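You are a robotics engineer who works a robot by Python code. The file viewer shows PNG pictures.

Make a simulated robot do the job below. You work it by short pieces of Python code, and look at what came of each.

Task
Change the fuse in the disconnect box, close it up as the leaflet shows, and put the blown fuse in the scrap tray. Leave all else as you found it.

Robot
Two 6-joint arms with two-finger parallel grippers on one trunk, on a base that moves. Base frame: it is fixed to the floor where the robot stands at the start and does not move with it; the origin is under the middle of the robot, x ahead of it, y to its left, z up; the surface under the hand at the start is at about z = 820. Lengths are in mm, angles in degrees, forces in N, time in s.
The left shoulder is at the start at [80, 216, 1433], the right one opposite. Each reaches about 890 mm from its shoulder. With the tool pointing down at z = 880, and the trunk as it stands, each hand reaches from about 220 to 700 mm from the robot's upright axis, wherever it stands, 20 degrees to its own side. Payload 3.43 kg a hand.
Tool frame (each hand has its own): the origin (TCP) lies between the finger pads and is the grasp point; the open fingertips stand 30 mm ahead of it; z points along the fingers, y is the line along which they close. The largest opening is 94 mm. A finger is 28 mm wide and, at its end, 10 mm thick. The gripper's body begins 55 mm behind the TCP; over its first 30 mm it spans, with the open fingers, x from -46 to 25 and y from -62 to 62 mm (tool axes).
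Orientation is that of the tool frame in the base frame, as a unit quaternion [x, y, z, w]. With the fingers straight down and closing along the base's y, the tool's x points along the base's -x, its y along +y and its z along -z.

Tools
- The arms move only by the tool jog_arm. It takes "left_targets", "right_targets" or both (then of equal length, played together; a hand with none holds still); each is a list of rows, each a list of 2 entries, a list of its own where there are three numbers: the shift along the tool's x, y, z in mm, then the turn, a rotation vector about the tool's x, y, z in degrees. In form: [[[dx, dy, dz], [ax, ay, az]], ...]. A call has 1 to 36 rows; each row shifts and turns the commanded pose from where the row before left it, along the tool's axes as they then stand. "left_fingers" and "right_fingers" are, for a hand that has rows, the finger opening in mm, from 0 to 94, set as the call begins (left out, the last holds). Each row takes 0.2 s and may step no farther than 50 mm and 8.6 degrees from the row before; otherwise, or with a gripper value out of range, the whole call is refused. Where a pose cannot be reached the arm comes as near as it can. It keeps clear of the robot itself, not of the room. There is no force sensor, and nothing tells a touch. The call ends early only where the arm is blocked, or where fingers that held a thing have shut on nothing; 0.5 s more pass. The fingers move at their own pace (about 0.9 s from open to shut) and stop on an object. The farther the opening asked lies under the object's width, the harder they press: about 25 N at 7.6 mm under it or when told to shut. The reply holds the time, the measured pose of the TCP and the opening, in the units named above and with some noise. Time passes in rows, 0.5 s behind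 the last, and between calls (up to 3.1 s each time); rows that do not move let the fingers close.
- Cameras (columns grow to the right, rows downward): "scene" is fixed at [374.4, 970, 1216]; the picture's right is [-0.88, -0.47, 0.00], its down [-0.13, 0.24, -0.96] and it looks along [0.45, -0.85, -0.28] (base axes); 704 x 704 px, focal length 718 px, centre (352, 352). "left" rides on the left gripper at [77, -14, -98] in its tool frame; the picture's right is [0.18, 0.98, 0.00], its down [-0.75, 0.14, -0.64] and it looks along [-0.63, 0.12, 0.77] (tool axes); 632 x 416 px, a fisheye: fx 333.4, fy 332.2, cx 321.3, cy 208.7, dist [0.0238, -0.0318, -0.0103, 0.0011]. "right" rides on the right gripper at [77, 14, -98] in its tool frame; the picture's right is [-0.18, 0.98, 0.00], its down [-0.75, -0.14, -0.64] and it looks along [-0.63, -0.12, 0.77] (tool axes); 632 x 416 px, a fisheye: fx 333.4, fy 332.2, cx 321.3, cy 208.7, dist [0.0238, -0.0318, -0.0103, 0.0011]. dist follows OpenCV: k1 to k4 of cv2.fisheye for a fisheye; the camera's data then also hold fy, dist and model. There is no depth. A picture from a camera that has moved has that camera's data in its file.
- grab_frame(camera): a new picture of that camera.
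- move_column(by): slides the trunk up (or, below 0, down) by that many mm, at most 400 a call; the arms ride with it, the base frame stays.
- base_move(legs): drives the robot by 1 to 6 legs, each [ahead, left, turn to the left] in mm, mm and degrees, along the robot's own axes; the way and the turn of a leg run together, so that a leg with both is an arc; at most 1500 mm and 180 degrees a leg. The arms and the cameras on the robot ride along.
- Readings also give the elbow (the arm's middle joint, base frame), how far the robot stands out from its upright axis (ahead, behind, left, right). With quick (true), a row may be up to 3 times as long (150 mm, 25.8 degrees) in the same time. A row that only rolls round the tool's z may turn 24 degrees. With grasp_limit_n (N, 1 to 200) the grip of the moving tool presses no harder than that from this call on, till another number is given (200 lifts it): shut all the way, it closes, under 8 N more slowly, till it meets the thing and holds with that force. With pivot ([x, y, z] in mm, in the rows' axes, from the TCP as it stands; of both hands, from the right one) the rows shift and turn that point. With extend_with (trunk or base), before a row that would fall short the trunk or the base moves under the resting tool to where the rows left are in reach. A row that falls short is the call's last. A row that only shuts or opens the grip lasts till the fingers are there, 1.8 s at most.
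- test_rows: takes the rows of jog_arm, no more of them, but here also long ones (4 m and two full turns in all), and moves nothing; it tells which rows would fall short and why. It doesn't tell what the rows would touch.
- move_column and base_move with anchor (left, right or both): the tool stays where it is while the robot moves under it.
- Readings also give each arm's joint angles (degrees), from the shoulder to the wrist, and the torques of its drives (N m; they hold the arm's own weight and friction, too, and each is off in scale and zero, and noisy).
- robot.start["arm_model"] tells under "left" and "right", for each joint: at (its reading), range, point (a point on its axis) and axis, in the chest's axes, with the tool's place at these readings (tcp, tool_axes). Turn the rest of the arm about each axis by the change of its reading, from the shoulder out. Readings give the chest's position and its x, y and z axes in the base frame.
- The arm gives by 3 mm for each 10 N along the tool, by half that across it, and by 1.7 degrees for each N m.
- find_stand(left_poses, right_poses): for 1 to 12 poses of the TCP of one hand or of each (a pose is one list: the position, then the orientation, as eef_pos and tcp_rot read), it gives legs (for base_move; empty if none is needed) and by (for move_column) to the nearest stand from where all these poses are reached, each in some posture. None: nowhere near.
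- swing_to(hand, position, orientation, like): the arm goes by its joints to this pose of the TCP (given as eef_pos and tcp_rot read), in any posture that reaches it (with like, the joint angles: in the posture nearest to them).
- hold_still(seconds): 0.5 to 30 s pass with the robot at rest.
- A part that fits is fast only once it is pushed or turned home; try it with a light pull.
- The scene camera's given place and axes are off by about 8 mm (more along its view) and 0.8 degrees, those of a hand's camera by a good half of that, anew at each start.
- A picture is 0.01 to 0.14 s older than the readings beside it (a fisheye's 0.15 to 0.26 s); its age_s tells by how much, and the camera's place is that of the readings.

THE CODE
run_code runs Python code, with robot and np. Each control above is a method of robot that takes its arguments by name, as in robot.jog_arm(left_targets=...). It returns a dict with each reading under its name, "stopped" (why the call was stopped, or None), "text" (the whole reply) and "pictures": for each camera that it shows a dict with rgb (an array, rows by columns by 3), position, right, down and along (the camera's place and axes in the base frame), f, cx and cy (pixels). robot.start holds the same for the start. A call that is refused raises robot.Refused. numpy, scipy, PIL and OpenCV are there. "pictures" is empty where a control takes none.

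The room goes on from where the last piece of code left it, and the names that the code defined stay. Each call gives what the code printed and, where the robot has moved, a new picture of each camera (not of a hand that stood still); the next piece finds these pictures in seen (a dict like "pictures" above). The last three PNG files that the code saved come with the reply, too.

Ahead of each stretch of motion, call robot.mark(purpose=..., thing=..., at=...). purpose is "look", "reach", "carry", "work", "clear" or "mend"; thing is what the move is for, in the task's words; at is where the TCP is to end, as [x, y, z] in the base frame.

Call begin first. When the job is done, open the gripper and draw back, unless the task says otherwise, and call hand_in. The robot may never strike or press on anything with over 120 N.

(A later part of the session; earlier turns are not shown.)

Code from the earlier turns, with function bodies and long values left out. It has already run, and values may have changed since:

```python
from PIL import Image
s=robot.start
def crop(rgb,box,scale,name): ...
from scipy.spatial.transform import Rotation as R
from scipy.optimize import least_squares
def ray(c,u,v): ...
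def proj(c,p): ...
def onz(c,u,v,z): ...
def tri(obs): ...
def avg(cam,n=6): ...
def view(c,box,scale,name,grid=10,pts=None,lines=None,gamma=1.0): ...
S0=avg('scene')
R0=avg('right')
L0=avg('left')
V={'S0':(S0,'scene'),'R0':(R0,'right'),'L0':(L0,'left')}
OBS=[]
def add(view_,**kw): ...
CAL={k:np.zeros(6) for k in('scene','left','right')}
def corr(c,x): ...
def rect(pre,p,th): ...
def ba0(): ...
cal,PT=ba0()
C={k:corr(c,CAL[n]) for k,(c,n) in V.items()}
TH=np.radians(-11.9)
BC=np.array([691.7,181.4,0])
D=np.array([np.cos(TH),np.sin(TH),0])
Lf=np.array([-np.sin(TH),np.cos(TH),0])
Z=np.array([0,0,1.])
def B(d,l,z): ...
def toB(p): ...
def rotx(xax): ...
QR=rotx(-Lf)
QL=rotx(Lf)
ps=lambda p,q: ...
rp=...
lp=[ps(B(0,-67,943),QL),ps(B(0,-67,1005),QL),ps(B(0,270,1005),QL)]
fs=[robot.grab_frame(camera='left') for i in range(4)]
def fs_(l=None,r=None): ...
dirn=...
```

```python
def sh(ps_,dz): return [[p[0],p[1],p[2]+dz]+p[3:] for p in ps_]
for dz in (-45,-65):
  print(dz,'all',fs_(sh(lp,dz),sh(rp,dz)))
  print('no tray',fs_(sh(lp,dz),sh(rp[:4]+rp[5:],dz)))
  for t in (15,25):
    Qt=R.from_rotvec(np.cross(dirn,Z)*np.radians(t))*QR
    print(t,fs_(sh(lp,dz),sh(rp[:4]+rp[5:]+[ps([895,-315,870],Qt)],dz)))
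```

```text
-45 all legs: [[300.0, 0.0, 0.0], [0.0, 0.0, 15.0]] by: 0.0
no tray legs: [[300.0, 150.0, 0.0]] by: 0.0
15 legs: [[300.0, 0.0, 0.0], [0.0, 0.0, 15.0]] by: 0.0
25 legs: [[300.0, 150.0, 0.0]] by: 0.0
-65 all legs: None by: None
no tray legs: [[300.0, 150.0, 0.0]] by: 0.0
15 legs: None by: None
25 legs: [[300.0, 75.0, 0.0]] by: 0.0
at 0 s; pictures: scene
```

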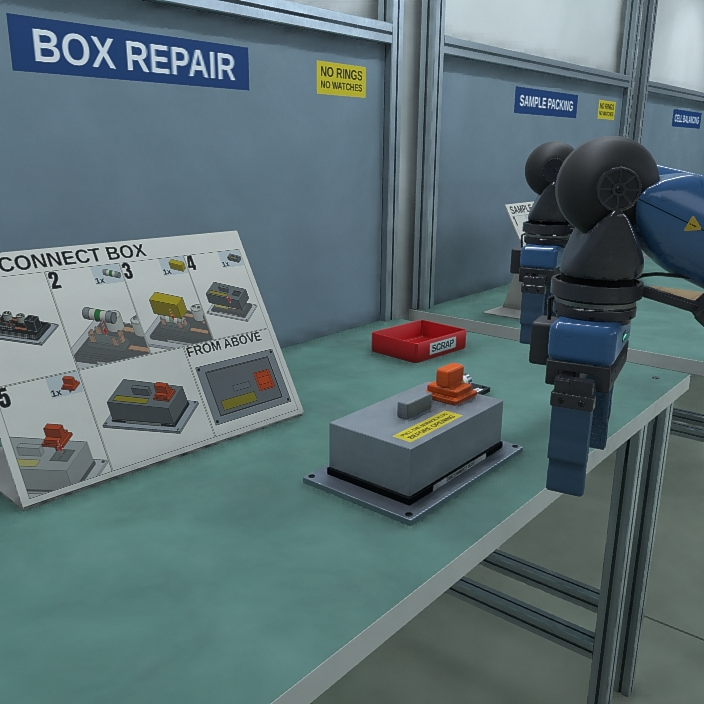

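```python
def show(r):
    print(r['text'])
robot.mark(purpose='reach',thing='disconnect box',at=[651,503,1024])
r=robot.move_column(by=45,anchor='right');show(r)
if not r['stopped']:
    r=robot.base_move(legs=[[273,15,12]],anchor='right');show(r)
last=r
```

```text
clock: 1.2
left_eef_pos: [469.4, 373.9, 1023.2]
left_tcp_rot: [0.001, 1.0, 0.001, -0.001]
left_opening: 93.9
left_joint angles: [22.2, 12.6, 0.0, 101.5, 0.0, -114.2, -22.2]
left_joint torques: [-0.32, 10.83, -1.11, 5.82, 0.06, 0.17, -0.03]
left_elbow: [187.1, 256.0, 1134.7]
right_eef_pos: [608.3, -59.6, 978.0]
right_tcp_rot: [0.0, 1.0, 0.0, -0.001]
right_opening: 94.0
right_joint angles: [-16.6, 33.5, 0.0, 60.8, 0.0, -94.4, 16.6]
right_joint torques: [-2.3, 20.08, 1.84, 9.43, -0.04, 0.2, 0.17]
right_elbow: [304.2, -147.5, 1199.5]
trunk travel left (down, up): [-810.0, 30.0]
robot x, y, heading: [0.3, -1.5, 0.1]
stands out: [655.0, 332.0, 436.0, 304.0]
chest position: [-0.4, 0.0, 1478.2]
chest axes: [[1.0, 0.0, -0.0002], [0.0, 1.0, -0.0001], [0.0002, 0.0001, 1.0]]
clock: 7.0
left_eef_pos: [654.3, 505.5, 1022.6]
left_tcp_rot: [-0.104, 0.995, 0.0, 0.0]
left_opening: 93.9
left_joint angles: [22.2, 12.6, 0.0, 101.6, 0.0, -114.3, -22.2]
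left_joint torques: [-0.46, 11.29, -1.35, 6.06, 0.02, 0.09, -0.02]
left_elbow: [402.2, 335.4, 1130.3]
right_eef_pos: [610.2, -59.5, 979.1]
right_tcp_rot: [0.002, 1.0, -0.001, 0.001]
right_opening: 94.0
right_joint angles: [-11.3, -18.5, 0.0, 126.3, -0.1, -107.7, 23.4]
right_joint torques: [-1.75, 3.33, 1.56, 9.21, -0.08, 0.13, 0.14]
right_elbow: [321.2, -185.0, 1122.1]
trunk travel left (down, up): [-809.0, 31.0]
robot x, y, heading: [268.3, 41.8, 11.8]
stands out: [521.0, 398.0, 436.0, 339.0]
chest position: [272.4, 42.7, 1477.4]
chest axes: [[0.9787, 0.2054, -0.001], [-0.2054, 0.9787, 0.0], [0.0009, 0.0002, 1.0]]
at 7 s; pictures: scene, left
```

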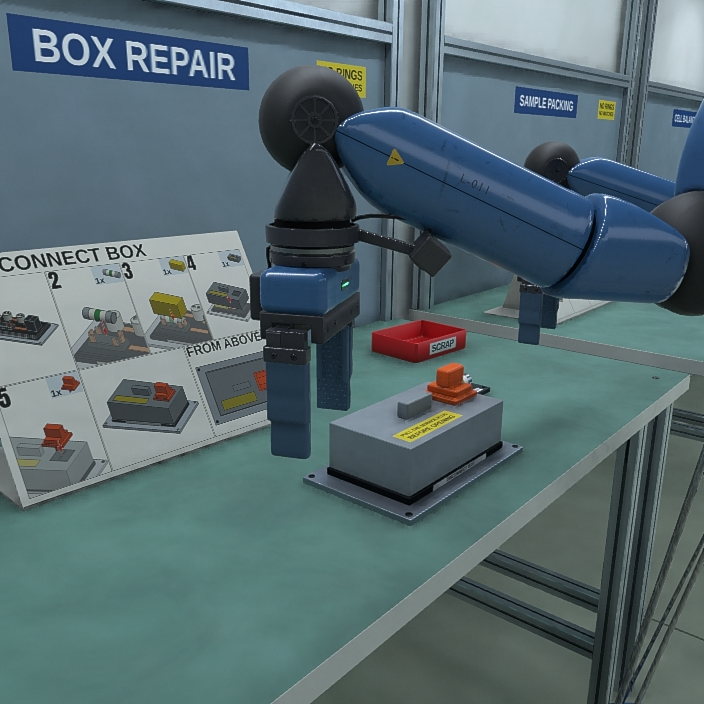

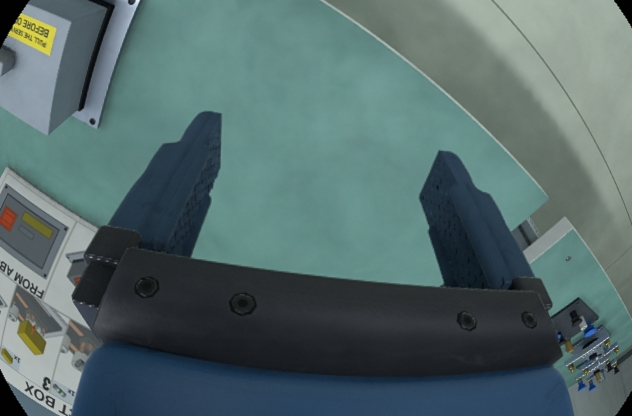

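```python
L1=avg('left',4);V['L1']=(L1,'left')
def meas(r,h): return np.array(r[h+'_eef_pos'],float),R.from_quat(r[h+'_tcp_rot'])
CMD={h:meas(last,h) for h in('left','right')}
LOG=[]
def plan(h,wps,v=200,w=38,blend=25,nmin=1,n=None):
    # wps: list of pos or (pos,rot); smooth, corner-rounded path
    p0,q0=CMD[h];P=[p0];Q=[q0]
    for x in wps:
        if isinstance(x,tuple): P.append(np.array(x[0],float));Q.append(x[1])
        else: P.append(np.array(x,float));Q.append(Q[-1])
    rv=[(q*q0.inv()).as_rotvec() for q in Q]
    k=v/np.radians(w)
    X=[np.r_[p,k*a] for p,a in zip(P,rv)]
    nrm=lambda d:max(np.linalg.norm(d[:3]),np.linalg.norm(d[3:]))
    pts=[X[0]]
    for i in range(1,len(X)-1):
        a,b=X[i-1]-X[i],X[i+1]-X[i];la,lb=nrm(a),nrm(b)
        A=X[i]+a*min(blend/la,.5);Bq=X[i]+b*min(blend/lb,.5)
        for t in np.linspace(0,1,12):pts.append((1-t)**2*A+2*t*(1-t)*X[i]+t*t*Bq)
    pts.append(X[-1]);pts=np.array(pts)
    s=np.r_[0,np.cumsum([nrm(d) for d in np.diff(pts,axis=0)])]
    def prof(n):
        u=np.ones(n)
        if n>=3:u[0]=u[-1]=.45
        if n>=6:u[1]=u[-2]=.85
        return u
    if n is None:
        n=nmin
        while s[-1]/prof(n).sum()>v*.2:n+=1
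    u=np.cumsum(prof(n));u=u/u[-1]*s[-1]
    Y=np.array([np.interp(u,s,pts[:,j]) for j in range(6)]).T
    rows=[];p,q=p0,q0
    for y in Y:
        p2=y[:3];q2=R.from_rotvec(y[3:]/k)*q0
        rows.append([[float(a) for a in q.inv().apply(p2-p)],[float(a) for a in np.degrees((q.inv()*q2).as_rotvec())]]);p,q=p2,q2
    return rows,(p,q)
def rep(r,h):
    p,q=meas(r,h)
    print(h,'t',r['clock'],'stopped',r['stopped'],'| B',toB(p),'cmdB',toB(CMD[h][0]),'err',toB(p)-toB(CMD[h][0]),'roterr',np.degrees((q*CMD[h][1].inv()).as_rotvec()),'open',r[h+'_opening'],'tau',r[h+'_joint torques'],'q',r[h+'_joint angles'],'chest',r['chest position'][2])
def go(h,wps,fingers=None,limit=None,pre=0,**kw):
    global last
    if wps: rows,end=plan(h,wps,**kw)
    else: rows,end=[[[0,0,0],[0,0,0]]],CMD[h]
    rows=[[[0,0,0],[0,0,0]]]*pre+rows
    a={h+'_targets':rows}
    if fingers is not None:a[h+'_fingers']=fingers
    if limit is not None:a['grasp_limit_n']=limit
    r=robot.jog_arm(**a);CMD[h]=end;last=r;LOG.append((h,dict(CMD),{k:v for k,v in r.items() if k!='pictures'}));rep(r,h)
    if r['stopped']: print(r['text'])
    return r
def test(h,wps,**kw):
    rows,end=plan(h,wps,**kw);t=robot.test_rows(**{h+'_targets':rows})['text'];print(len(rows),t);return t
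wp=[(B(0,-67,990),QL)]
test('left',wp,w=42)
robot.mark(purpose='reach',thing='service plug',at=list(B(0,-67,944)))
go('left',wp,fingers=44,w=42)
L2=avg('left',4);V['L2']=(L2,'left')
view(L2,(150,0,480,300),4,'a.png',grid=20)
view(L1,(0,0,160,150),6,'b.png')
```

```text
15 every row is in reach
left t 10.4 stopped None | B [ -2.62 -67.59 990.3 ] cmdB [  0. -67. 990.] err [-2.62 -0.59  0.3 ] roterr [-0.09 -0.07 -0.44] open 44.2 tau [0.39, 9.72, -1.29, 6.52, 0.12, 0.2, 0.0] q [-34.4, 8.5, 0.0, 101.1, 0.0, -109.6, -79.7] chest 1478.3
at 10 s; pictures: scene, left, a.png, b.png
```

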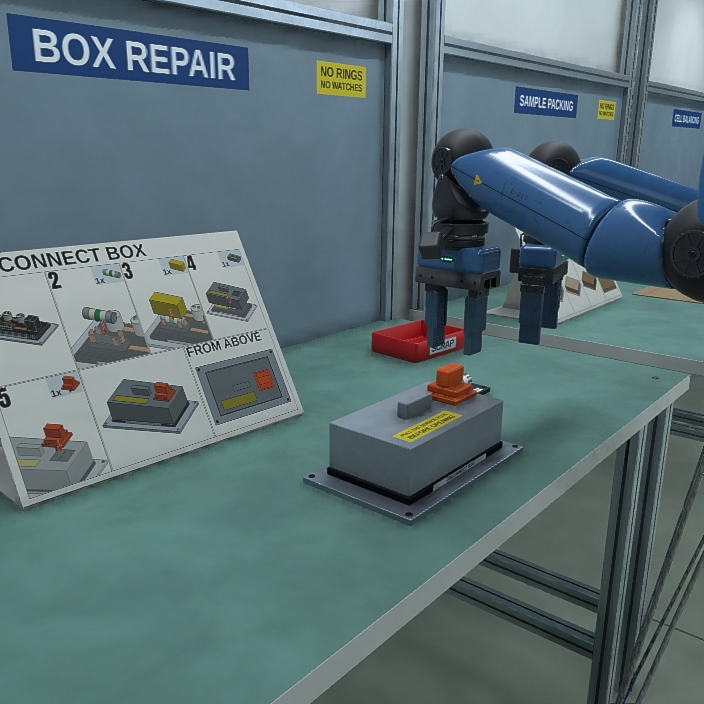

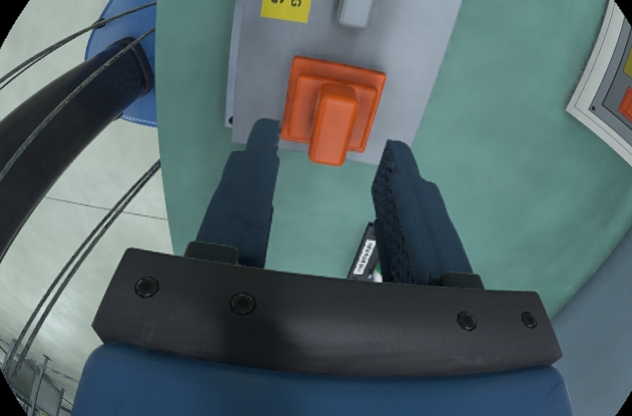

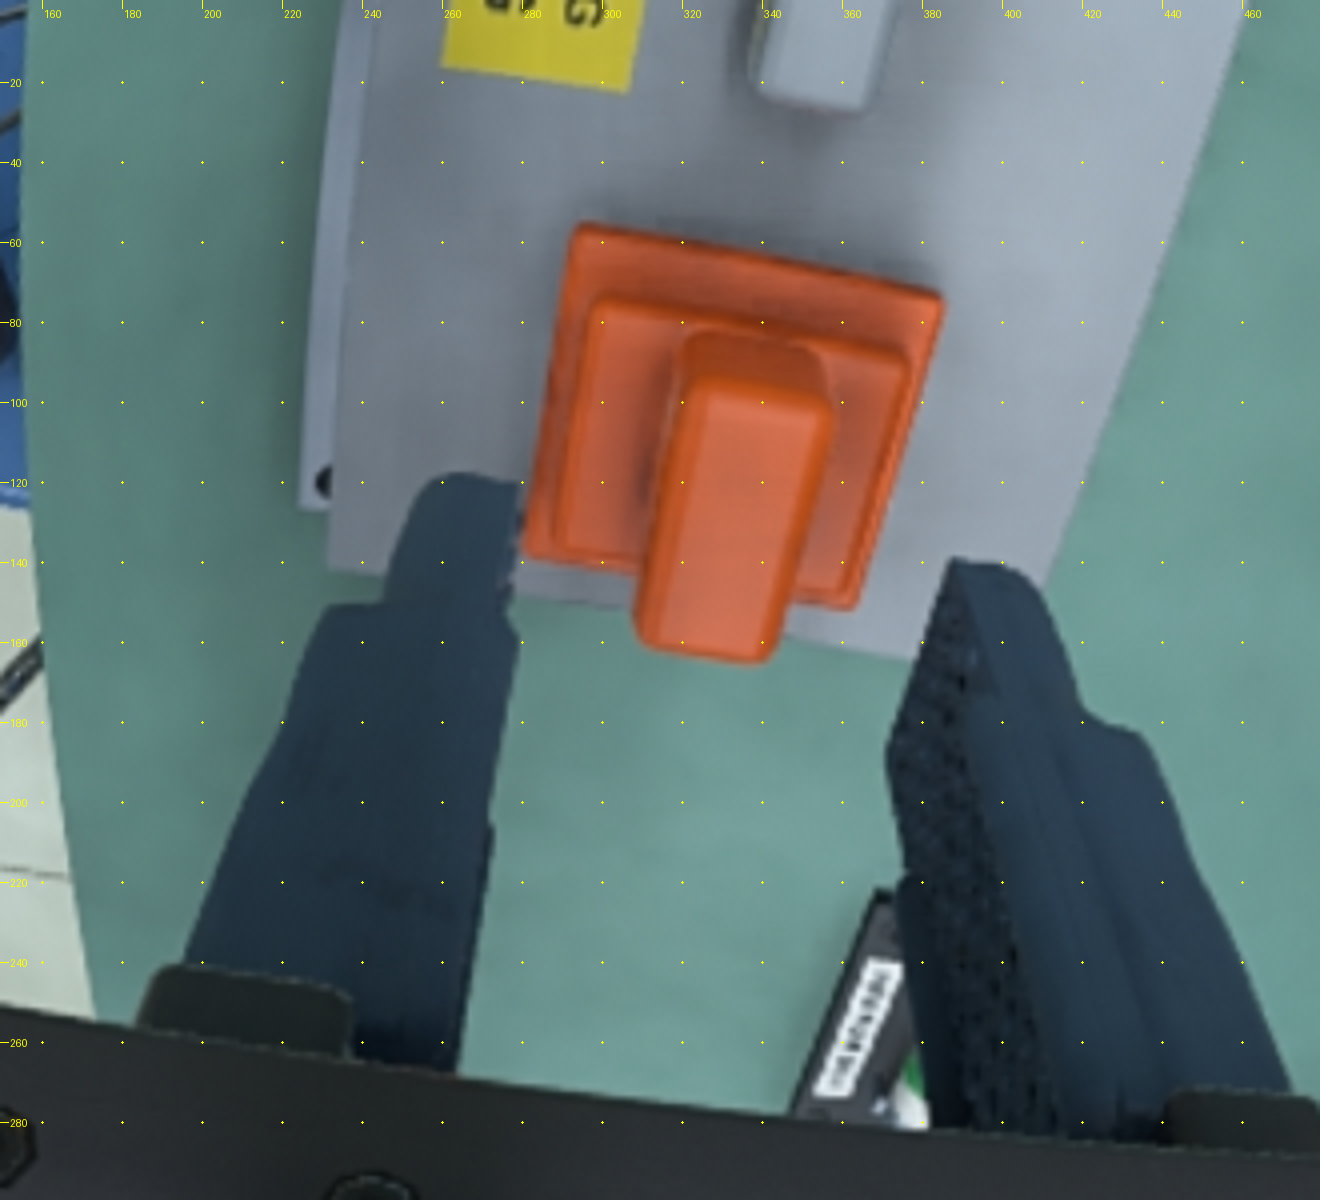

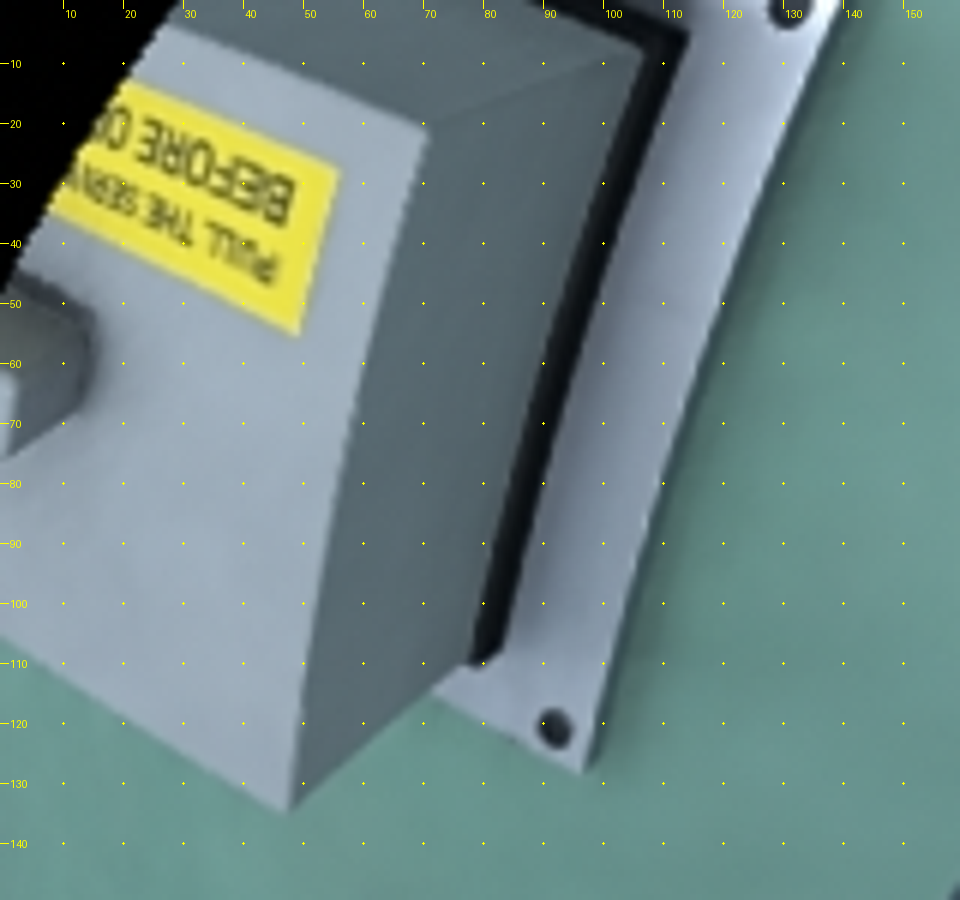

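```python
def multi(items,name,cols=2):
    ims=[]
    for it in items:
        c,box,sc=it[:3];kw=it[3] if len(it)>3 else {}
        view(c,box,sc,'/tmp/_t.bmp',**kw);ims.append(Image.open('/tmp/_t.bmp').copy())
    w=max(i.width for i in ims);h=max(i.height for i in ims)
    o=Image.new('RGB',(w*cols,h*((len(ims)+cols-1)//cols)))
    for k,i in enumerate(ims):o.paste(i,((k%cols)*w,(k//cols)*h))
    o.save(name)
g={'gamma':.7}
multi([(L1,(175,100,245,210),6,g),(L1,(405,135,475,245),6,g),(L2,(235,105,305,215),6,g),(L2,(355,125,425,235),6,g),(R0,(170,135,240,245),6,g),(R0,(405,95,475,205),6,g)],'a.png',3)
```

```text
at 10 s; pictures: a.png
```

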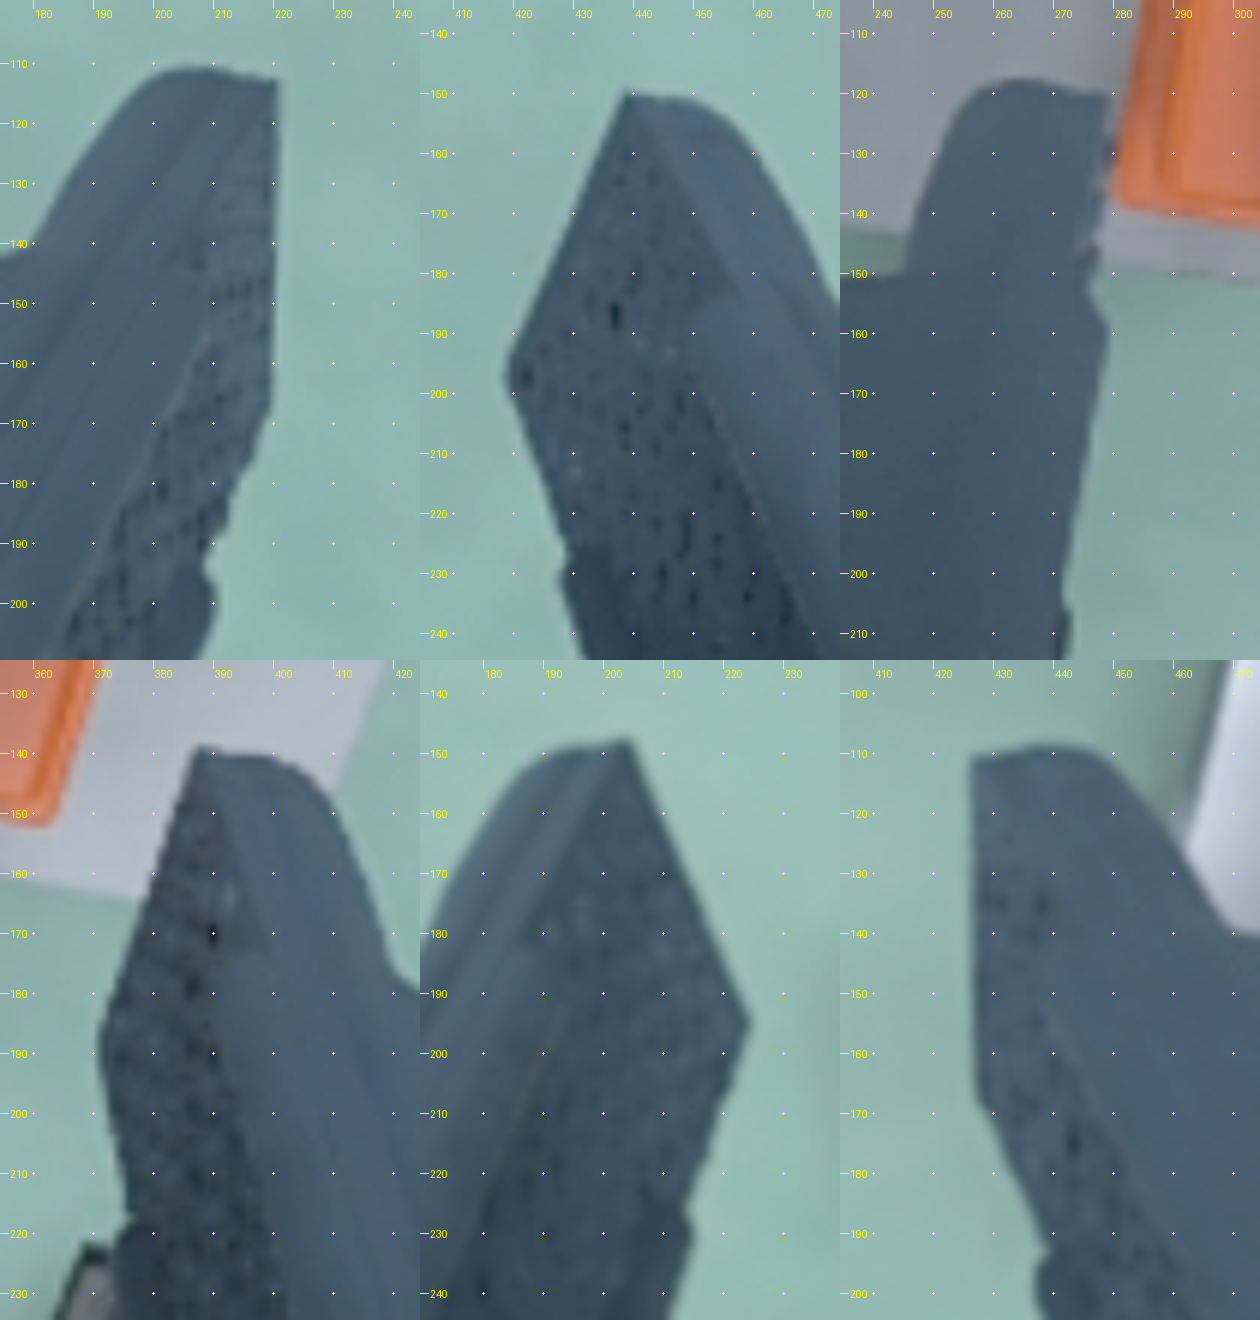

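```python
def toolcam(c,r,h):
    p,q=meas(r,h);d=dict(c)
    d['position']=q.inv().apply(c['position']-p)
    for k in('right','down','along'):d[k]=q.inv().apply(c[k])
    return d
for c,r_,h in((L0,s,'left'),(L2,last,'left'),(R0,s,'right')):
    t=toolcam(c,r_,h);print(t['position'],t['right']*100,t['along']*100)
TC={'left':toolcam(L0,s,'left'),'right':toolcam(R0,s,'right')}
FO=[('left',93.9,1,-1,221.2,112.8),('left',93.9,-1,-1,219.7,167.5),('left',93.9,1,1,438.6,149.5),('left',93.9,-1,1,418,196.5),
    ('left',44.2,1,-1,279.5,120.3),('left',44.2,1,1,387.2,138.5),('left',44.2,-1,1,370.3,188.5),
    ('right',94,1,-1,204.6,147.3),('right',94,-1,-1,224.8,194.7),('right',94,1,1,426.2,110.7),('right',94,-1,1,427,166.5)]
for h,o,sx,sy,u,v in FO: print(h,proj(TC[h],[14*sx,sy*o/2,30])[0]-[u,v])
add('L1',lNL=(71,21),lFL=(47.3,135.3),yNL=(56.2,27.8),yFL=(49.2,55.7),sFL=(91.8,120.8),sNL=(130.8,0.6))
add('L2',lNR=(231,141.5),yNR=(259.6,16),yFR=(306.8,22.6),sNR=(232,119.8))
# plug flange top corners, handle top
add('L2',fNL=(292.5,54.8),fFL=(386,72.3),fFR=(363.5,152.3),fNR=(279,139.3))
FREE={'hsNL':PT['hsNL'],'tFLb':PT['tFLb'],'tFLt':PT['tFLt']}
def ba(verbose=True):
    global C,PT,TCc
    hv=[k for k,(c,n) in V.items() if n!='scene' and any(o[0]==k for o in OBS)]
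    free=list(FREE)
    def unpack(x):
        cal={k:x[6*i:6*i+6] for i,k in enumerate(CAL)}
        th=np.radians(x[18]);pt={}
        pt.update(rect('s',x[19:24],th));pt.update(rect('l',np.r_[x[19:21],x[24:27]],th));pt.update(rect('y',np.r_[x[27:29],x[24]+.3,x[29:31]],th))
        pt.update(rect('h',x[31:36],np.radians(x[36])));pt.update(rect('f',x[37:42],th))
        fw=x[42:45];i0=45
        for i,n in enumerate(free):pt[n]=x[i0+3*i:i0+3+3*i]
        i0+=3*len(free)
        dv={k:x[i0+6*i:i0+6*i+6] for i,k in enumerate(hv)}
        return cal,pt,fw,dv
    def f(x):
        cal,pt,fw,dv=unpack(x);cs={k:corr(c,cal[n]+dv.get(k,0)) for k,(c,n) in V.items()}
        r=[(proj(cs[v],pt[p])[0]-[a,b])/0.5 for v,p,a,b in OBS]
        tc={h:corr(TC[h],cal[h]) for h in TC}
        r+=[(proj(tc[h],[fw[0]*sx,sy*(o/2+fw[2]),fw[1]])[0]-[u,v])/.6 for h,o,sx,sy,u,v in FO]
        r+=[cal['scene']/[5,5,10,.5,.5,.5],cal['left']/[3,3,4,.3,.3,.3],cal['right']/[3,3,4,.3,.3,.3],[(pt['tFLb'][2]-820)/2,(x[21]-827)/3,(x[39]-x[24]-3)/1.5],(fw-[14,30,0])/[1,.5,.5]]
        r+=[d/[.5,.5,.5,.08,.08,.08] for d in dv.values()]
        return np.concatenate(r)
    x0=np.r_[np.concatenate(list(CAL.values())),-12,692,181,827,73,123,895,60,105,664,222,13,55,742,-108,827,33,50,-12,678,115,899,27,27,14,30,0,np.concatenate([FREE[k] for k in free]),np.zeros(6*len(hv))]
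    so=least_squares(f,x0,loss='soft_l1');cal,PT,fw,dv=unpack(so.x);CAL.update(cal)
    C={k:corr(c,cal[n]+dv.get(k,0)) for k,(c,n) in V.items()};TCc={h:corr(TC[h],cal[h]) for h in TC}
    if verbose:
        print('cost',so.cost,'th',so.x[18],'box',toB(so.x[19:22]),so.x[22:27],'holder',toB(so.x[31:34]),so.x[34:37],'flange',toB(so.x[37:40]),so.x[40:42],'fw',fw);print(cal);print(dv)
        print([(o[:2],so.fun[2*i:2*i+2]*.5) for i,o in enumerate(OBS) if np.abs(so.fun[2*i:2*i+2]).max()>1.6])
ba()
print('plug top',[toB(onz(C['L2'],*q,936)) for q in[(319.5,93),(359.5,100),(342,166),(306.5,161.5)]])
print('lid handle',[toB(onz(C['L2'],*q,914)) for q in[(337.5,23.5),(366.5,28)]])
```

```text
[ 75.57 -13.16 -97.08] [18.58 98.26  0.08] [-63.28  11.9   76.51]
[ 77.61 -13.27 -97.52] [18.28 98.31  0.21] [-62.9   11.53  76.89]
[ 76.1  14.8 -98.7] [-18.44  98.29  -0.03] [-63.14 -11.82  76.64]
left [-5.69  0.39]
left [-4.94 -0.  ]
left [-10.98  -0.62]
left [-10.53   0.28]
left [-6.43  0.49]
left [-11.77  -0.36]
left [-11.     0.44]
right [8.33 1.98]
right [8.09 1.92]
right [-3.7   3.29]
right [-3.38  1.28]
cost 24.829063722420557 th -12.361780441765871 box [  1.45   0.2  826.87] [ 72.08 121.86 893.8   59.26 103.98] holder [ 110.46 -270.8   825.08] [ 33.71  49.85 -11.96] flange [  1.15 -67.34 896.8 ] [27.58 28.1 ] fw [13.78 29.91  0.99]
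{'scene': array([-4.57,  2.45,  6.52, -0.13,  0.72, -0.23]), 'left': array([-4.51, -0.86,  1.32, -0.3 ,  0.17,  0.23]), 'right': array([ 1.39,  0.27,  5.68,  0.07, -0.  , -0.27])}
{'R0': array([ 0.36, -0.13, -0.09,  0.02,  0.01,  0.03]), 'L0': array([-0.  , -0.04, -0.09,  0.01, -0.02, -0.02]), 'L1': array([ 0.18, -0.11, -0.1 ,  0.01,  0.01,  0.03]), 'L2': array([ 0.52,  0.37,  0.3 , -0.05,  0.16, -0.01])}
[(('S0', 'yFR'), array([-0.8,  0.7])), (('L2', 'sNR'), array([1.08, 0.64]))]
plug top [array([ -9.43, -45.7 , 936.  ]), array([  9.91, -45.71, 936.  ]), array([  9.58, -84.34, 936.  ]), array([ -9.55, -84.8 , 936.  ])]
lid handle [array([ -5.9 , -14.39, 914.  ]), array([  8.74, -13.71, 914.  ])]
at 10 s; pictures: none, as the robot has not moved
```

```python
for h,sg in(('left',1),('right',-1)):
    t=dict(TC[h]);t['position']=np.array([77,-14*sg,-98.]);rr=np.array([.184*sg,.983,0]);rr/=np.linalg.norm(rr)
    al=np.array([-.631,.118*sg,.7665]);al-=rr*(al@rr);al/=np.linalg.norm(al);t['right']=rr;t['along']=al;t['down']=np.cross(al,rr);TC[h]=t
import inspect
ba()
print('plug top',[toB(onz(C['L2'],*q,936)) for q in[(319.5,93),(359.5,100),(342,166),(306.5,161.5)]])
print('lid handle',[toB(onz(C['L2'],*q,914)) for q in[(337.5,23.5),(366.5,28)]])
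def camtcp(c,h):
    M=np.c_[c['right'],c['down'],c['along']];t=TC[h];N=np.c_[t['right'],t['down'],t['along']]
    q=R.from_matrix(M@N.T);return c['position']-q.apply(t['position']),q
print(list(last['pictures']),[ (toB(camtcp(c,'left')[0]),np.degrees((camtcp(c,'left')[1]*QL.inv()).as_rotvec())) for c in [L2,seen['left']] +[v for k,v in last['pictures'].items() if k=='left']] if 'left' in seen else None)
print(camtcp(L1,'left')[0])
print('plug top NL',toB(tri([(C['S0'],448,371.5),(C['R0'],610,197.5),(C['L0'],59,296),(C['L2'],321,94.5)])[0]))
print('plug step NL',toB(tri([(C['S0'],455,391.3),(C['R0'],601,162),(C['L0'],65,273),(C['L2'],297,73)])[0]))
print('handle NR',toB(tri([(C['S0'],431.5,393.5),(C['R0'],617,184.5),(C['L2'],337.5,23.5)])[0]))
```

```text
cost 23.919094171469325 th -12.301868223056191 box [  2.03   0.58 827.7 ] [ 72.12 121.9  894.72  59.24 104.15] holder [ 111.11 -270.65  826.11] [ 33.72  49.88 -11.95] flange [  1.63 -67.42 897.72] [27.43 27.93] fw [13.87 29.99  1.24]
{'scene': array([-5.06,  1.76,  5.53, -0.11,  0.7 , -0.25]), 'left': array([-3.53,  0.58,  2.07, -0.15,  0.03,  0.16]), 'right': array([ 2.79,  1.3 ,  5.08,  0.04, -0.16, -0.31])}
{'R0': array([ 0.13, -0.18,  0.04,  0.02, -0.01,  0.02]), 'L0': array([-0.08,  0.02, -0.18, -0.01, -0.04, -0.01]), 'L1': array([ 0.12, -0.12, -0.22,  0.02, -0.  ,  0.02]), 'L2': array([ 0.54, -0.02,  0.13, -0.01,  0.17, -0.  ])}
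[(('L2', 'sNR'), array([1.27, 0.54]))]
plug top [array([ -8.72, -46.29, 936.  ]), array([ 10.62, -46.29, 936.  ]), array([ 10.25, -84.86, 936.  ]), array([ -8.86, -85.34, 936.  ])]
lid handle [array([ -5.24, -14.92, 914.  ]), array([  9.41, -14.24, 914.  ])]
[] [(array([ -2.24, -66.71, 989.55]), array([ 0.11,  0.04, -0.51])), (array([ -2.24, -66.71, 989.55]), array([ 0.11,  0.04, -0.51]))]
[ 654.94  505.45 1022.9 ]
plug top NL [ -7.39 -46.79 936.  ]
plug step NL [-20.6  -45.72 912.75]
handle NR [ -4.94 -14.53 914.99]
at 10 s; pictures: none, as the robot has not moved
```

```python
Rz=lambda a:R.from_rotvec([0,0,np.radians(a)])
CMD['left']=(B(-2.4,-67.2,990),Rz(-.47)*QL)
QL2=Rz(-.35)*QL;QR2=Rz(-.35)*QR
robot.mark(purpose='reach',thing='service plug',at=list(B(1.1,-67,945.5)))
go('left',[(B(1.1,-67,945.5),QL2)],v=90)
L3=avg('left',3);V['L3']=(L3,'left');S3=avg('scene',3)
print(toB(camtcp(L3,'left')[0]))
multi([(L3,(200,40,440,300),3,{'grid':20}),(S3,(400,320,500,420),7)],'a.png')
```

```text
left t 11.7 stopped None | B [  1.69 -67.2  946.6 ] cmdB [  1.1 -67.  945.5] err [ 0.59 -0.2   1.1 ] roterr [-0.09 -0.07  0.16] open 44.2 tau [-0.42, 10.23, -1.24, 5.99, 0.01, 0.2, -0.06] q [-34.2, 7.9, 0.0, 93.8, 0.1, -101.6, -79.7] chest 1478.4
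[  1.62 -65.94 946.1 ]
at 12 s; pictures: scene, left, a.png
```

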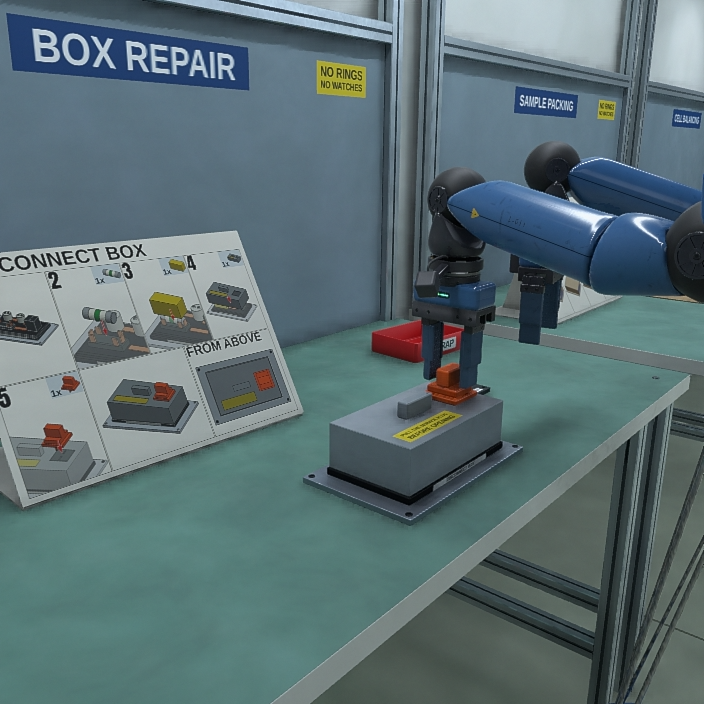

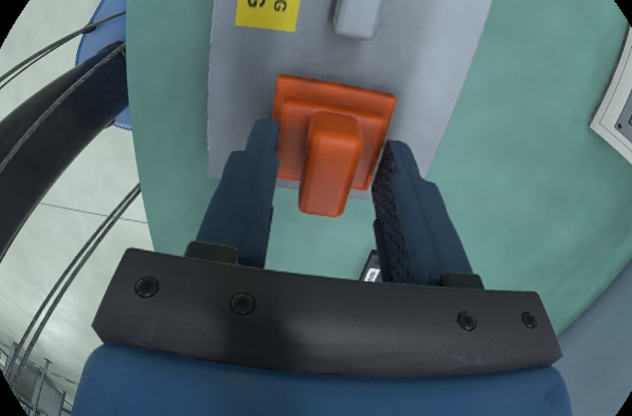

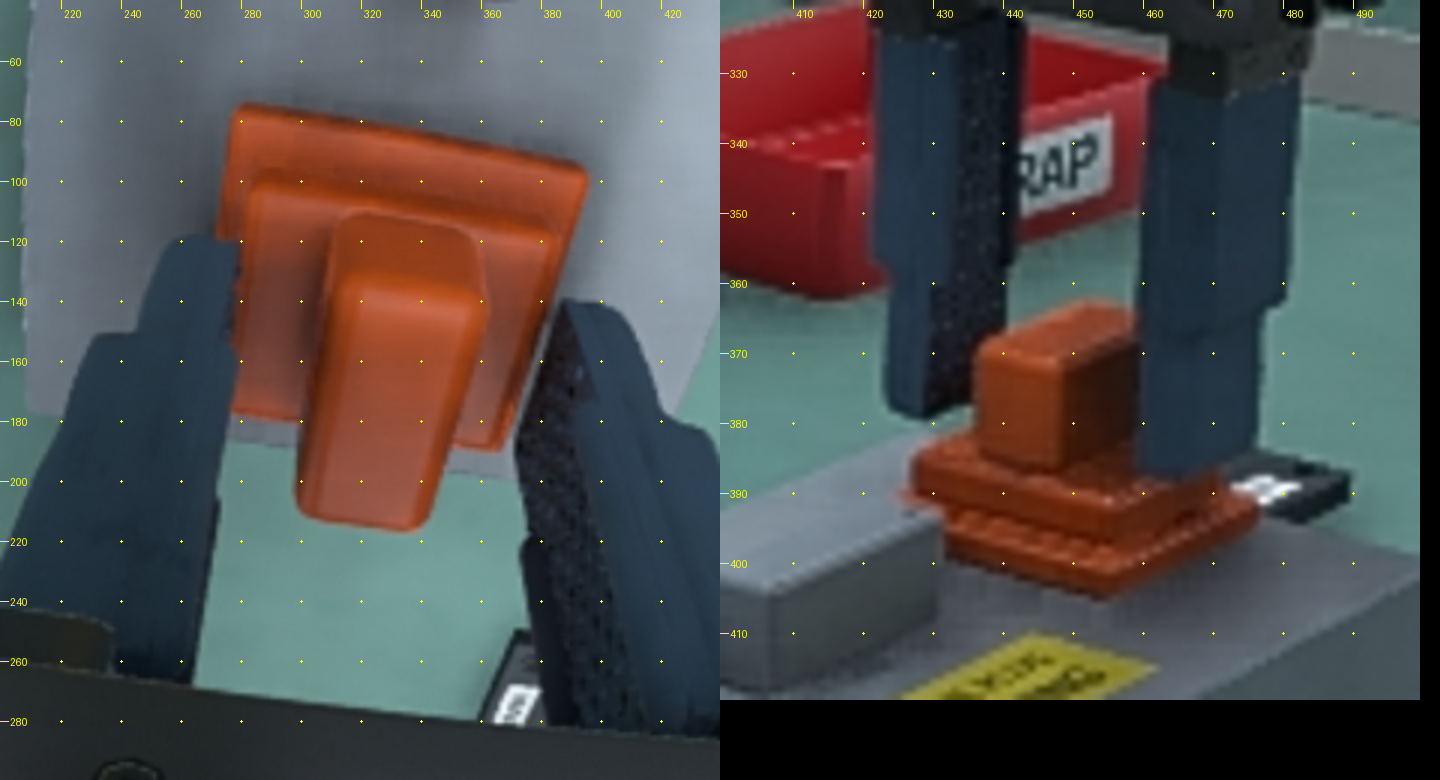

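```python
print([onz(TCc['left'],*q,11) for q in[(310,131),(363,139),(340,218),(297,212)]])
robot.mark(purpose='reach',thing='service plug',at=list(B(1.1,-67,945.5)))
go('left',None,fingers=0)
L4=avg('left',3);S4=avg('scene',3);PLUG=CMD['left']
print(toB(camtcp(L4,'left')[0]))
multi([(L4,(200,40,440,300),3,{'grid':20}),(S4,(400,320,500,420),7)],'a.png')
```

```text
[array([ 20.6 , -11.01,  11.  ]), array([20.99,  8.52, 11.  ]), array([-18.32,   8.57,  11.  ]), array([-18.27, -10.23,  11.  ])]
left t 12.8 stopped None | B [  1.4  -67.26 946.9 ] cmdB [  1.1 -67.  945.5] err [ 0.3  -0.26  1.4 ] roterr [0.   0.   0.48] open 19.2 tau [-0.12, 10.71, -1.08, 6.59, -0.05, 0.52, -0.05] q [-34.2, 7.9, 0.0, 93.8, 0.1, -101.7, -79.4] chest 1478.4
[  1.48 -67.51 945.58]
at 13 s; pictures: scene, left, a.png
```

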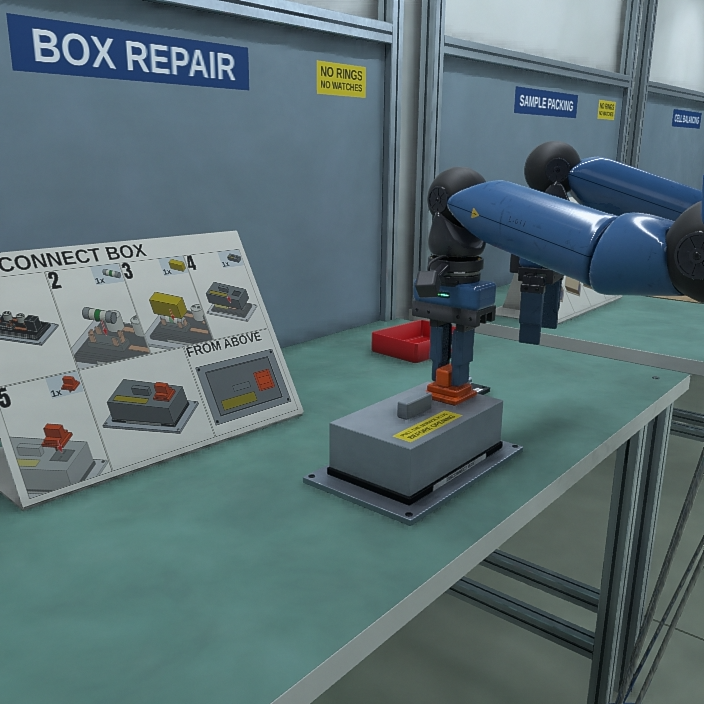

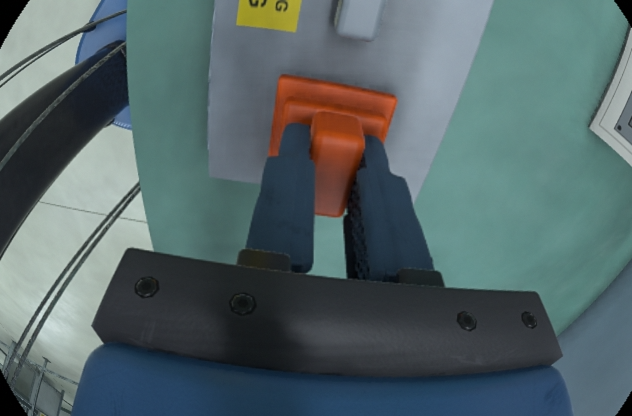

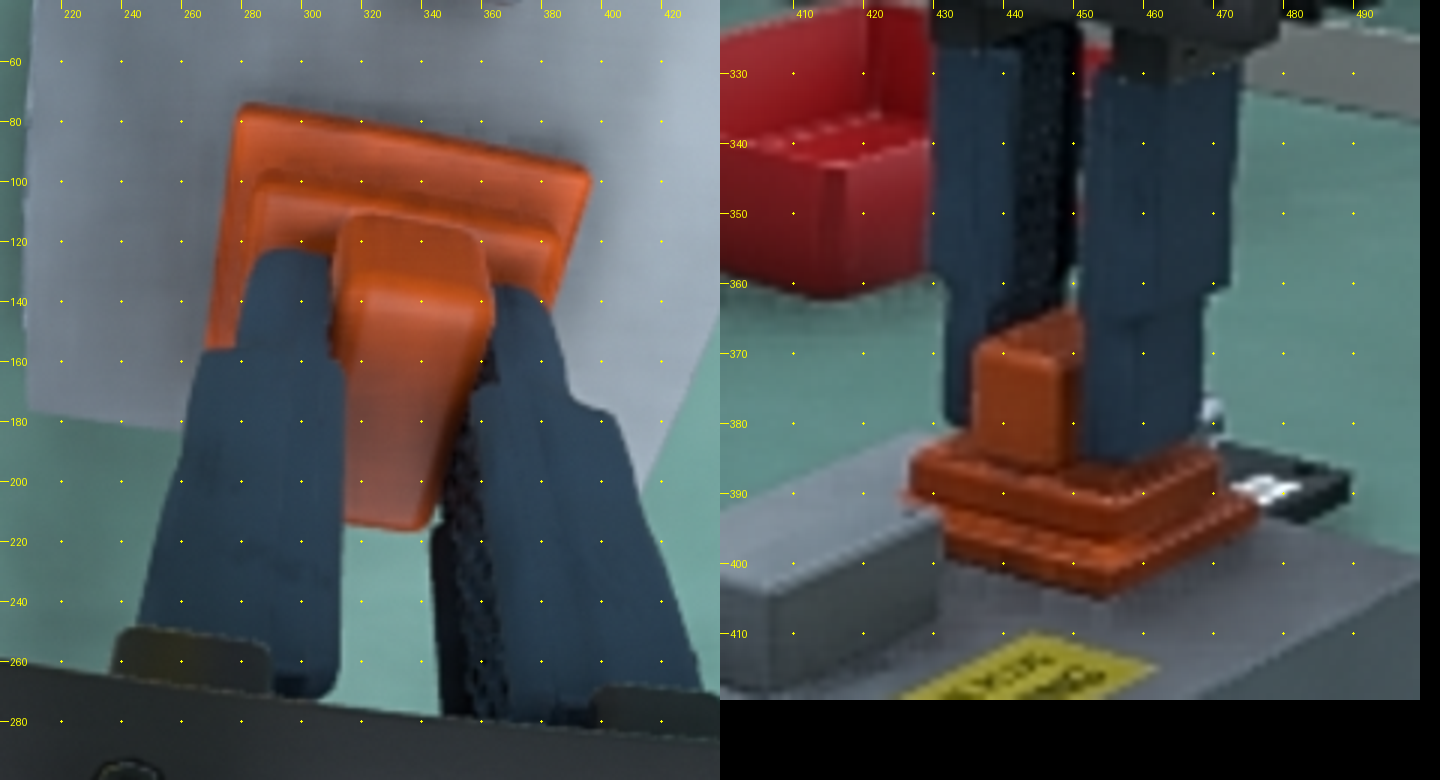

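```python
robot.mark(purpose='work',thing='service plug',at=list(B(1.1,-67,998)))
go('left',[B(1.1,-67,998)],v=45)
L5=avg('left',3);S5=avg('scene',3)
multi([(L5,(200,20,440,280),3,{'grid':20}),(S5,(400,310,500,420),7)],'a.png')
```

```text
left t 14.7 stopped None | B [  3.34 -67.26 999.  ] cmdB [  1.1 -67.  998. ] err [ 2.24 -0.26  1.  ] roterr [ 0.07 -0.09  0.48] open 19.2 tau [-0.59, 11.11, -1.19, 6.14, 0.02, 0.06, 0.0] q [-34.3, 9.4, 0.0, 101.5, 0.1, -110.8, -79.3] chest 1478.4
at 15 s; pictures: scene, left, a.png
```

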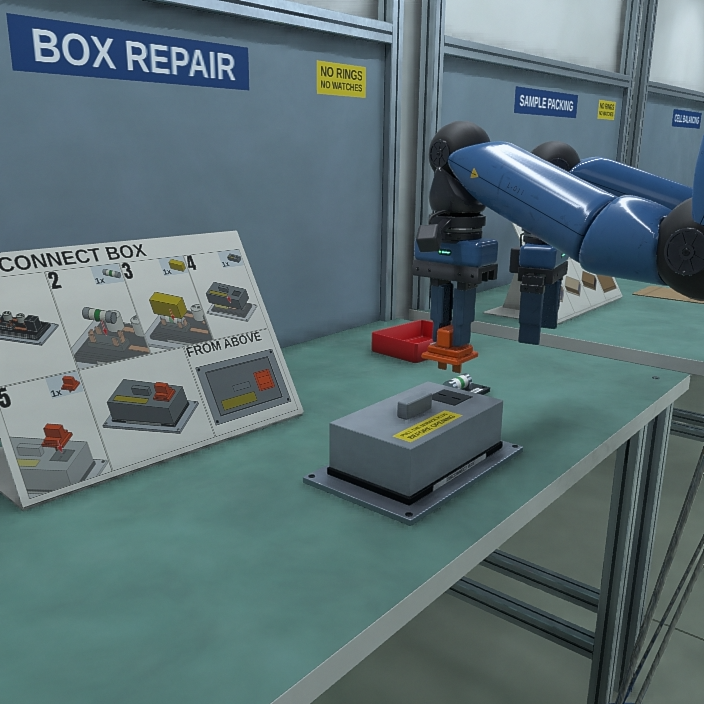

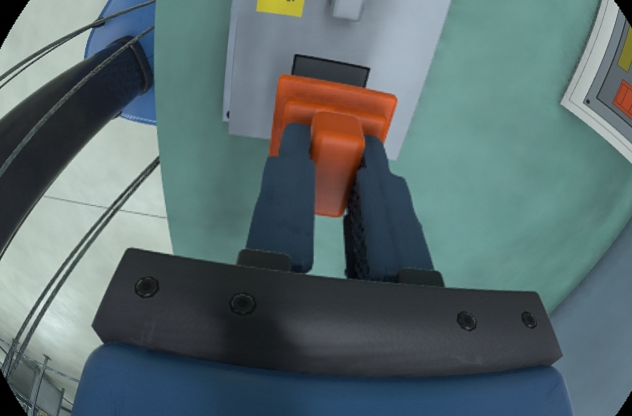

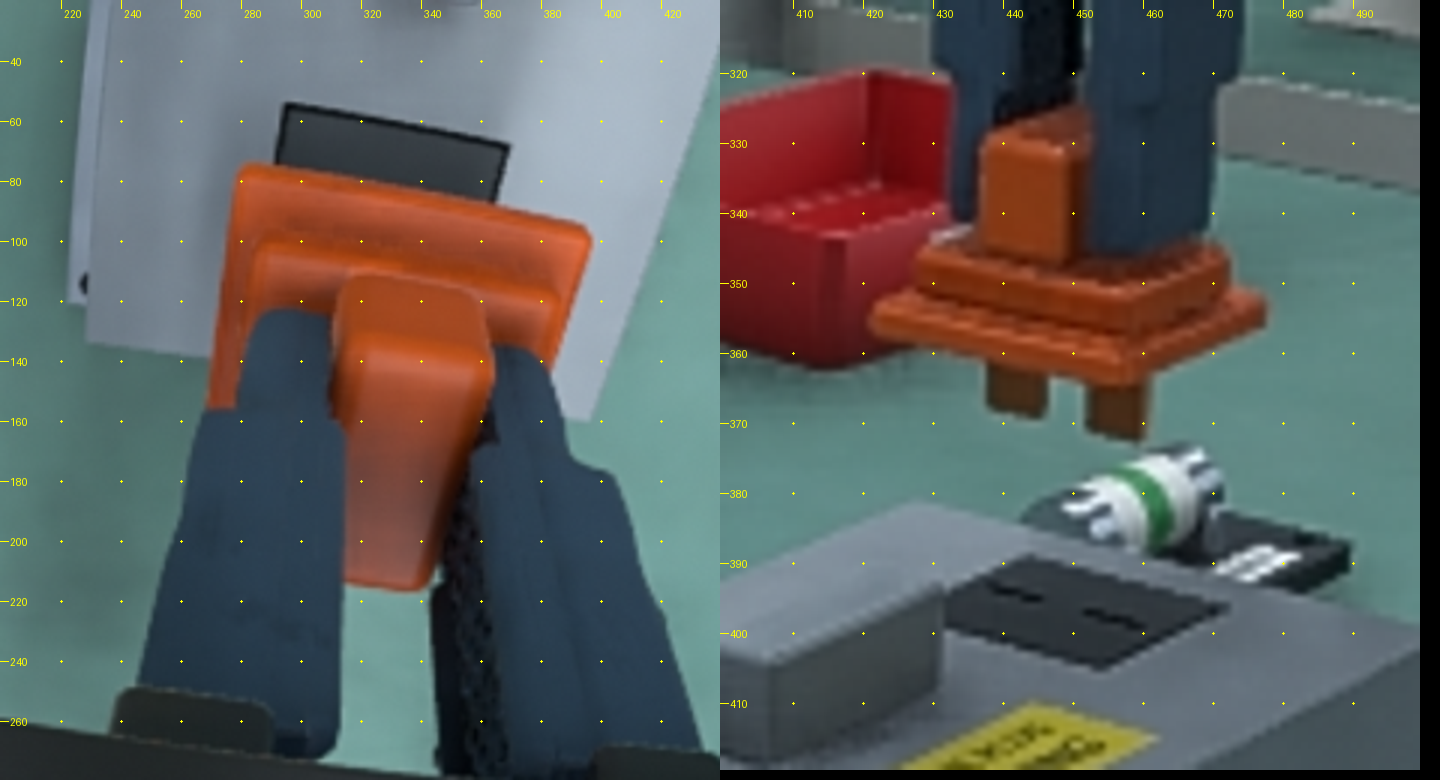

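```python
AM=s['arm_model']
def fk(r,h,chest=None):
    m=AM[h];p=np.array(m['tcp'],float);A=np.array(m['tool_axes'],float).T
    for j in reversed(range(7)):
        ax=np.array(m['axis'][j],float)
        if not ax.any():continue
        Rj=R.from_rotvec(ax/np.linalg.norm(ax)*np.radians(r[h+'_joint angles'][j]-m['at'][j]));pt=np.array(m['point'][j])
        p=pt+Rj.apply(p-pt);A=Rj.as_matrix()@A
    cp=np.mean([l[2]['chest position'] for l in LOG],0);cp[2]=r['chest position'][2]
    Cx=np.mean([l[2]['chest axes'] for l in LOG],0).T
    return cp+Cx@p,R.from_matrix(Cx@A)
for h,c,r_ in LOG: print(toB(fk(r_,h)[0]),toB(meas(r_,h)[0]),'| right',toB(fk(r_,'right')[0]),toB(meas(r_,'right')[0]),r_['right_tcp_rot'],r_['chest position'],r_['chest axes'][0])
print(toB(camtcp(L5,'left')[0]))
pr=np.mean([meas(l[2],'right')[0] for l in LOG],0);qr=R.from_quat([l[2]['right_tcp_rot'] for l in LOG]).mean()
CMD['right']=(pr,qr)
def go2(wl,wr,fl=None,fr=None,dry=False,**kw):
    global last
    n=max(len(plan('left',wl,**kw)[0]),len(plan('right',wr,**kw)[0]))
    rl,el=plan('left',wl,n=n,**kw);rr,er=plan('right',wr,n=n,**kw)
    a=dict(left_targets=rl,right_targets=rr)
    if dry: t=robot.test_rows(**a)['text'];print(n,t);return t
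    if fl is not None:a['left_fingers']=fl
    if fr is not None:a['right_fingers']=fr
    r=robot.jog_arm(**a);CMD['left']=el;CMD['right']=er;last=r;LOG.append(('right',dict(CMD),{k:v for k,v in r.items() if k!='pictures'}));rep(r,'left');rep(r,'right')
    if r['stopped']: print(r['text'])
    return r
wl=[B(30,255,1002)];wr=[(B(1.9,8,968),QR)]
t=go2(wl,wr,dry=True)
```

```text
[ -2.44 -66.57 992.25] [ -2.62 -67.59 990.3 ] | right [ -31.31 -252.52  980.33] [ -30.9  -253.93  979.2 ] [0.002, 1.0, -0.001, 0.001] [270.7, 43.4, 1478.3] [0.9787, 0.2054, -0.0001]
[  1.24 -66.17 947.93] [  1.69 -67.2  946.6 ] | right [ -31.31 -252.52  980.43] [ -30.92 -253.83  979.2 ] [0.002, 1.0, -0.001, 0.001] [270.7, 43.5, 1478.4] [0.9787, 0.2054, -0.0001]
[  0.89 -66.1  947.93] [  1.4  -67.26 946.9 ] | right [ -31.31 -252.52  980.43] [ -31.12 -253.87  979.2 ] [0.002, 1.0, -0.001, 0.001] [270.4, 43.6, 1478.4] [0.9787, 0.2054, 0.0001]
[   1.74  -66.97 1000.86] [  3.34 -67.26 999.  ] | right [ -31.31 -252.52  980.43] [ -30.63 -253.77  979.  ] [0.002, 1.0, -0.001, 0.001] [271.2, 43.5, 1478.4] [0.9787, 0.2054, -0.0004]
[  3.53 -66.63 999.33]
12 every row is in reach
at 15 s; pictures: scene
```

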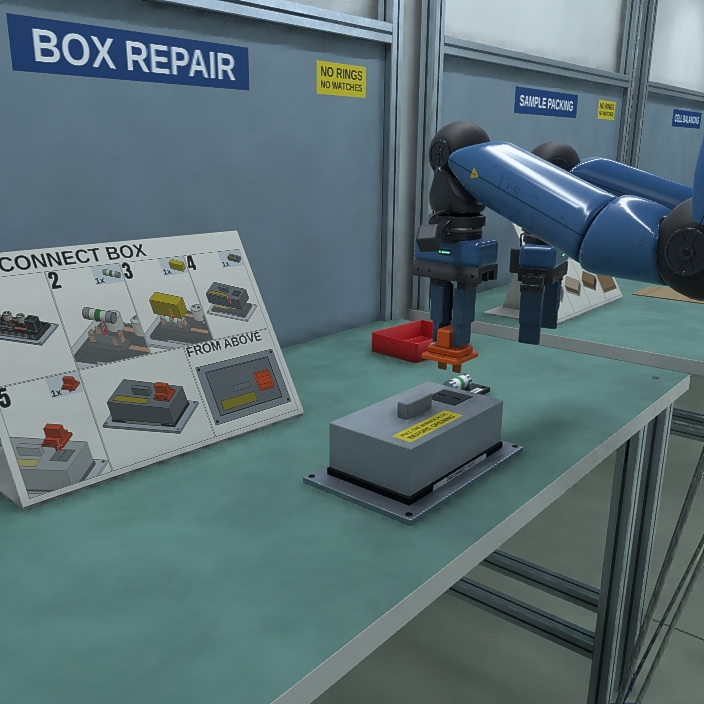

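```python
PLUGM=meas(LOG[2][2],'left')
CMD['left']=meas(last,'left')
robot.mark(purpose='reach',thing='lid of the disconnect box',at=list(B(1.9,8,929)))
go2(wl,wr,fr=40)
R1=avg('right',4);V['R1']=(R1,'right');L6=avg('left',3);V['L6']=(L6,'left')
view(R1,(150,0,480,300),4,'a.png',grid=20)
```

```text
left t 17.7 stopped None | B [  30.47  254.04 1001.1 ] cmdB [  30.  255. 1002.] err [ 0.47 -0.96 -0.9 ] roterr [0. 0. 0.] open 19.2 tau [-0.47, 15.04, -1.21, 6.9, -0.03, 0.1, 0.0] q [6.4, 23.2, 0.0, 81.8, 0.1, -105.1, -120.0] chest 1478.4
right t 17.7 stopped None | B [  1.58   8.51 968.9 ] cmdB [  1.9   8.  968. ] err [-0.32  0.51  0.9 ] roterr [ 0.27  0.22 -0.12] open 39.8 tau [-1.12, 15.22, 1.76, 9.61, -0.01, 0.1, 0.22] q [-36.6, 16.3, 0.0, 86.3, 0.3, -102.6, -29.4] chest 1478.4
at 18 s; pictures: scene, right, left, a.png
```

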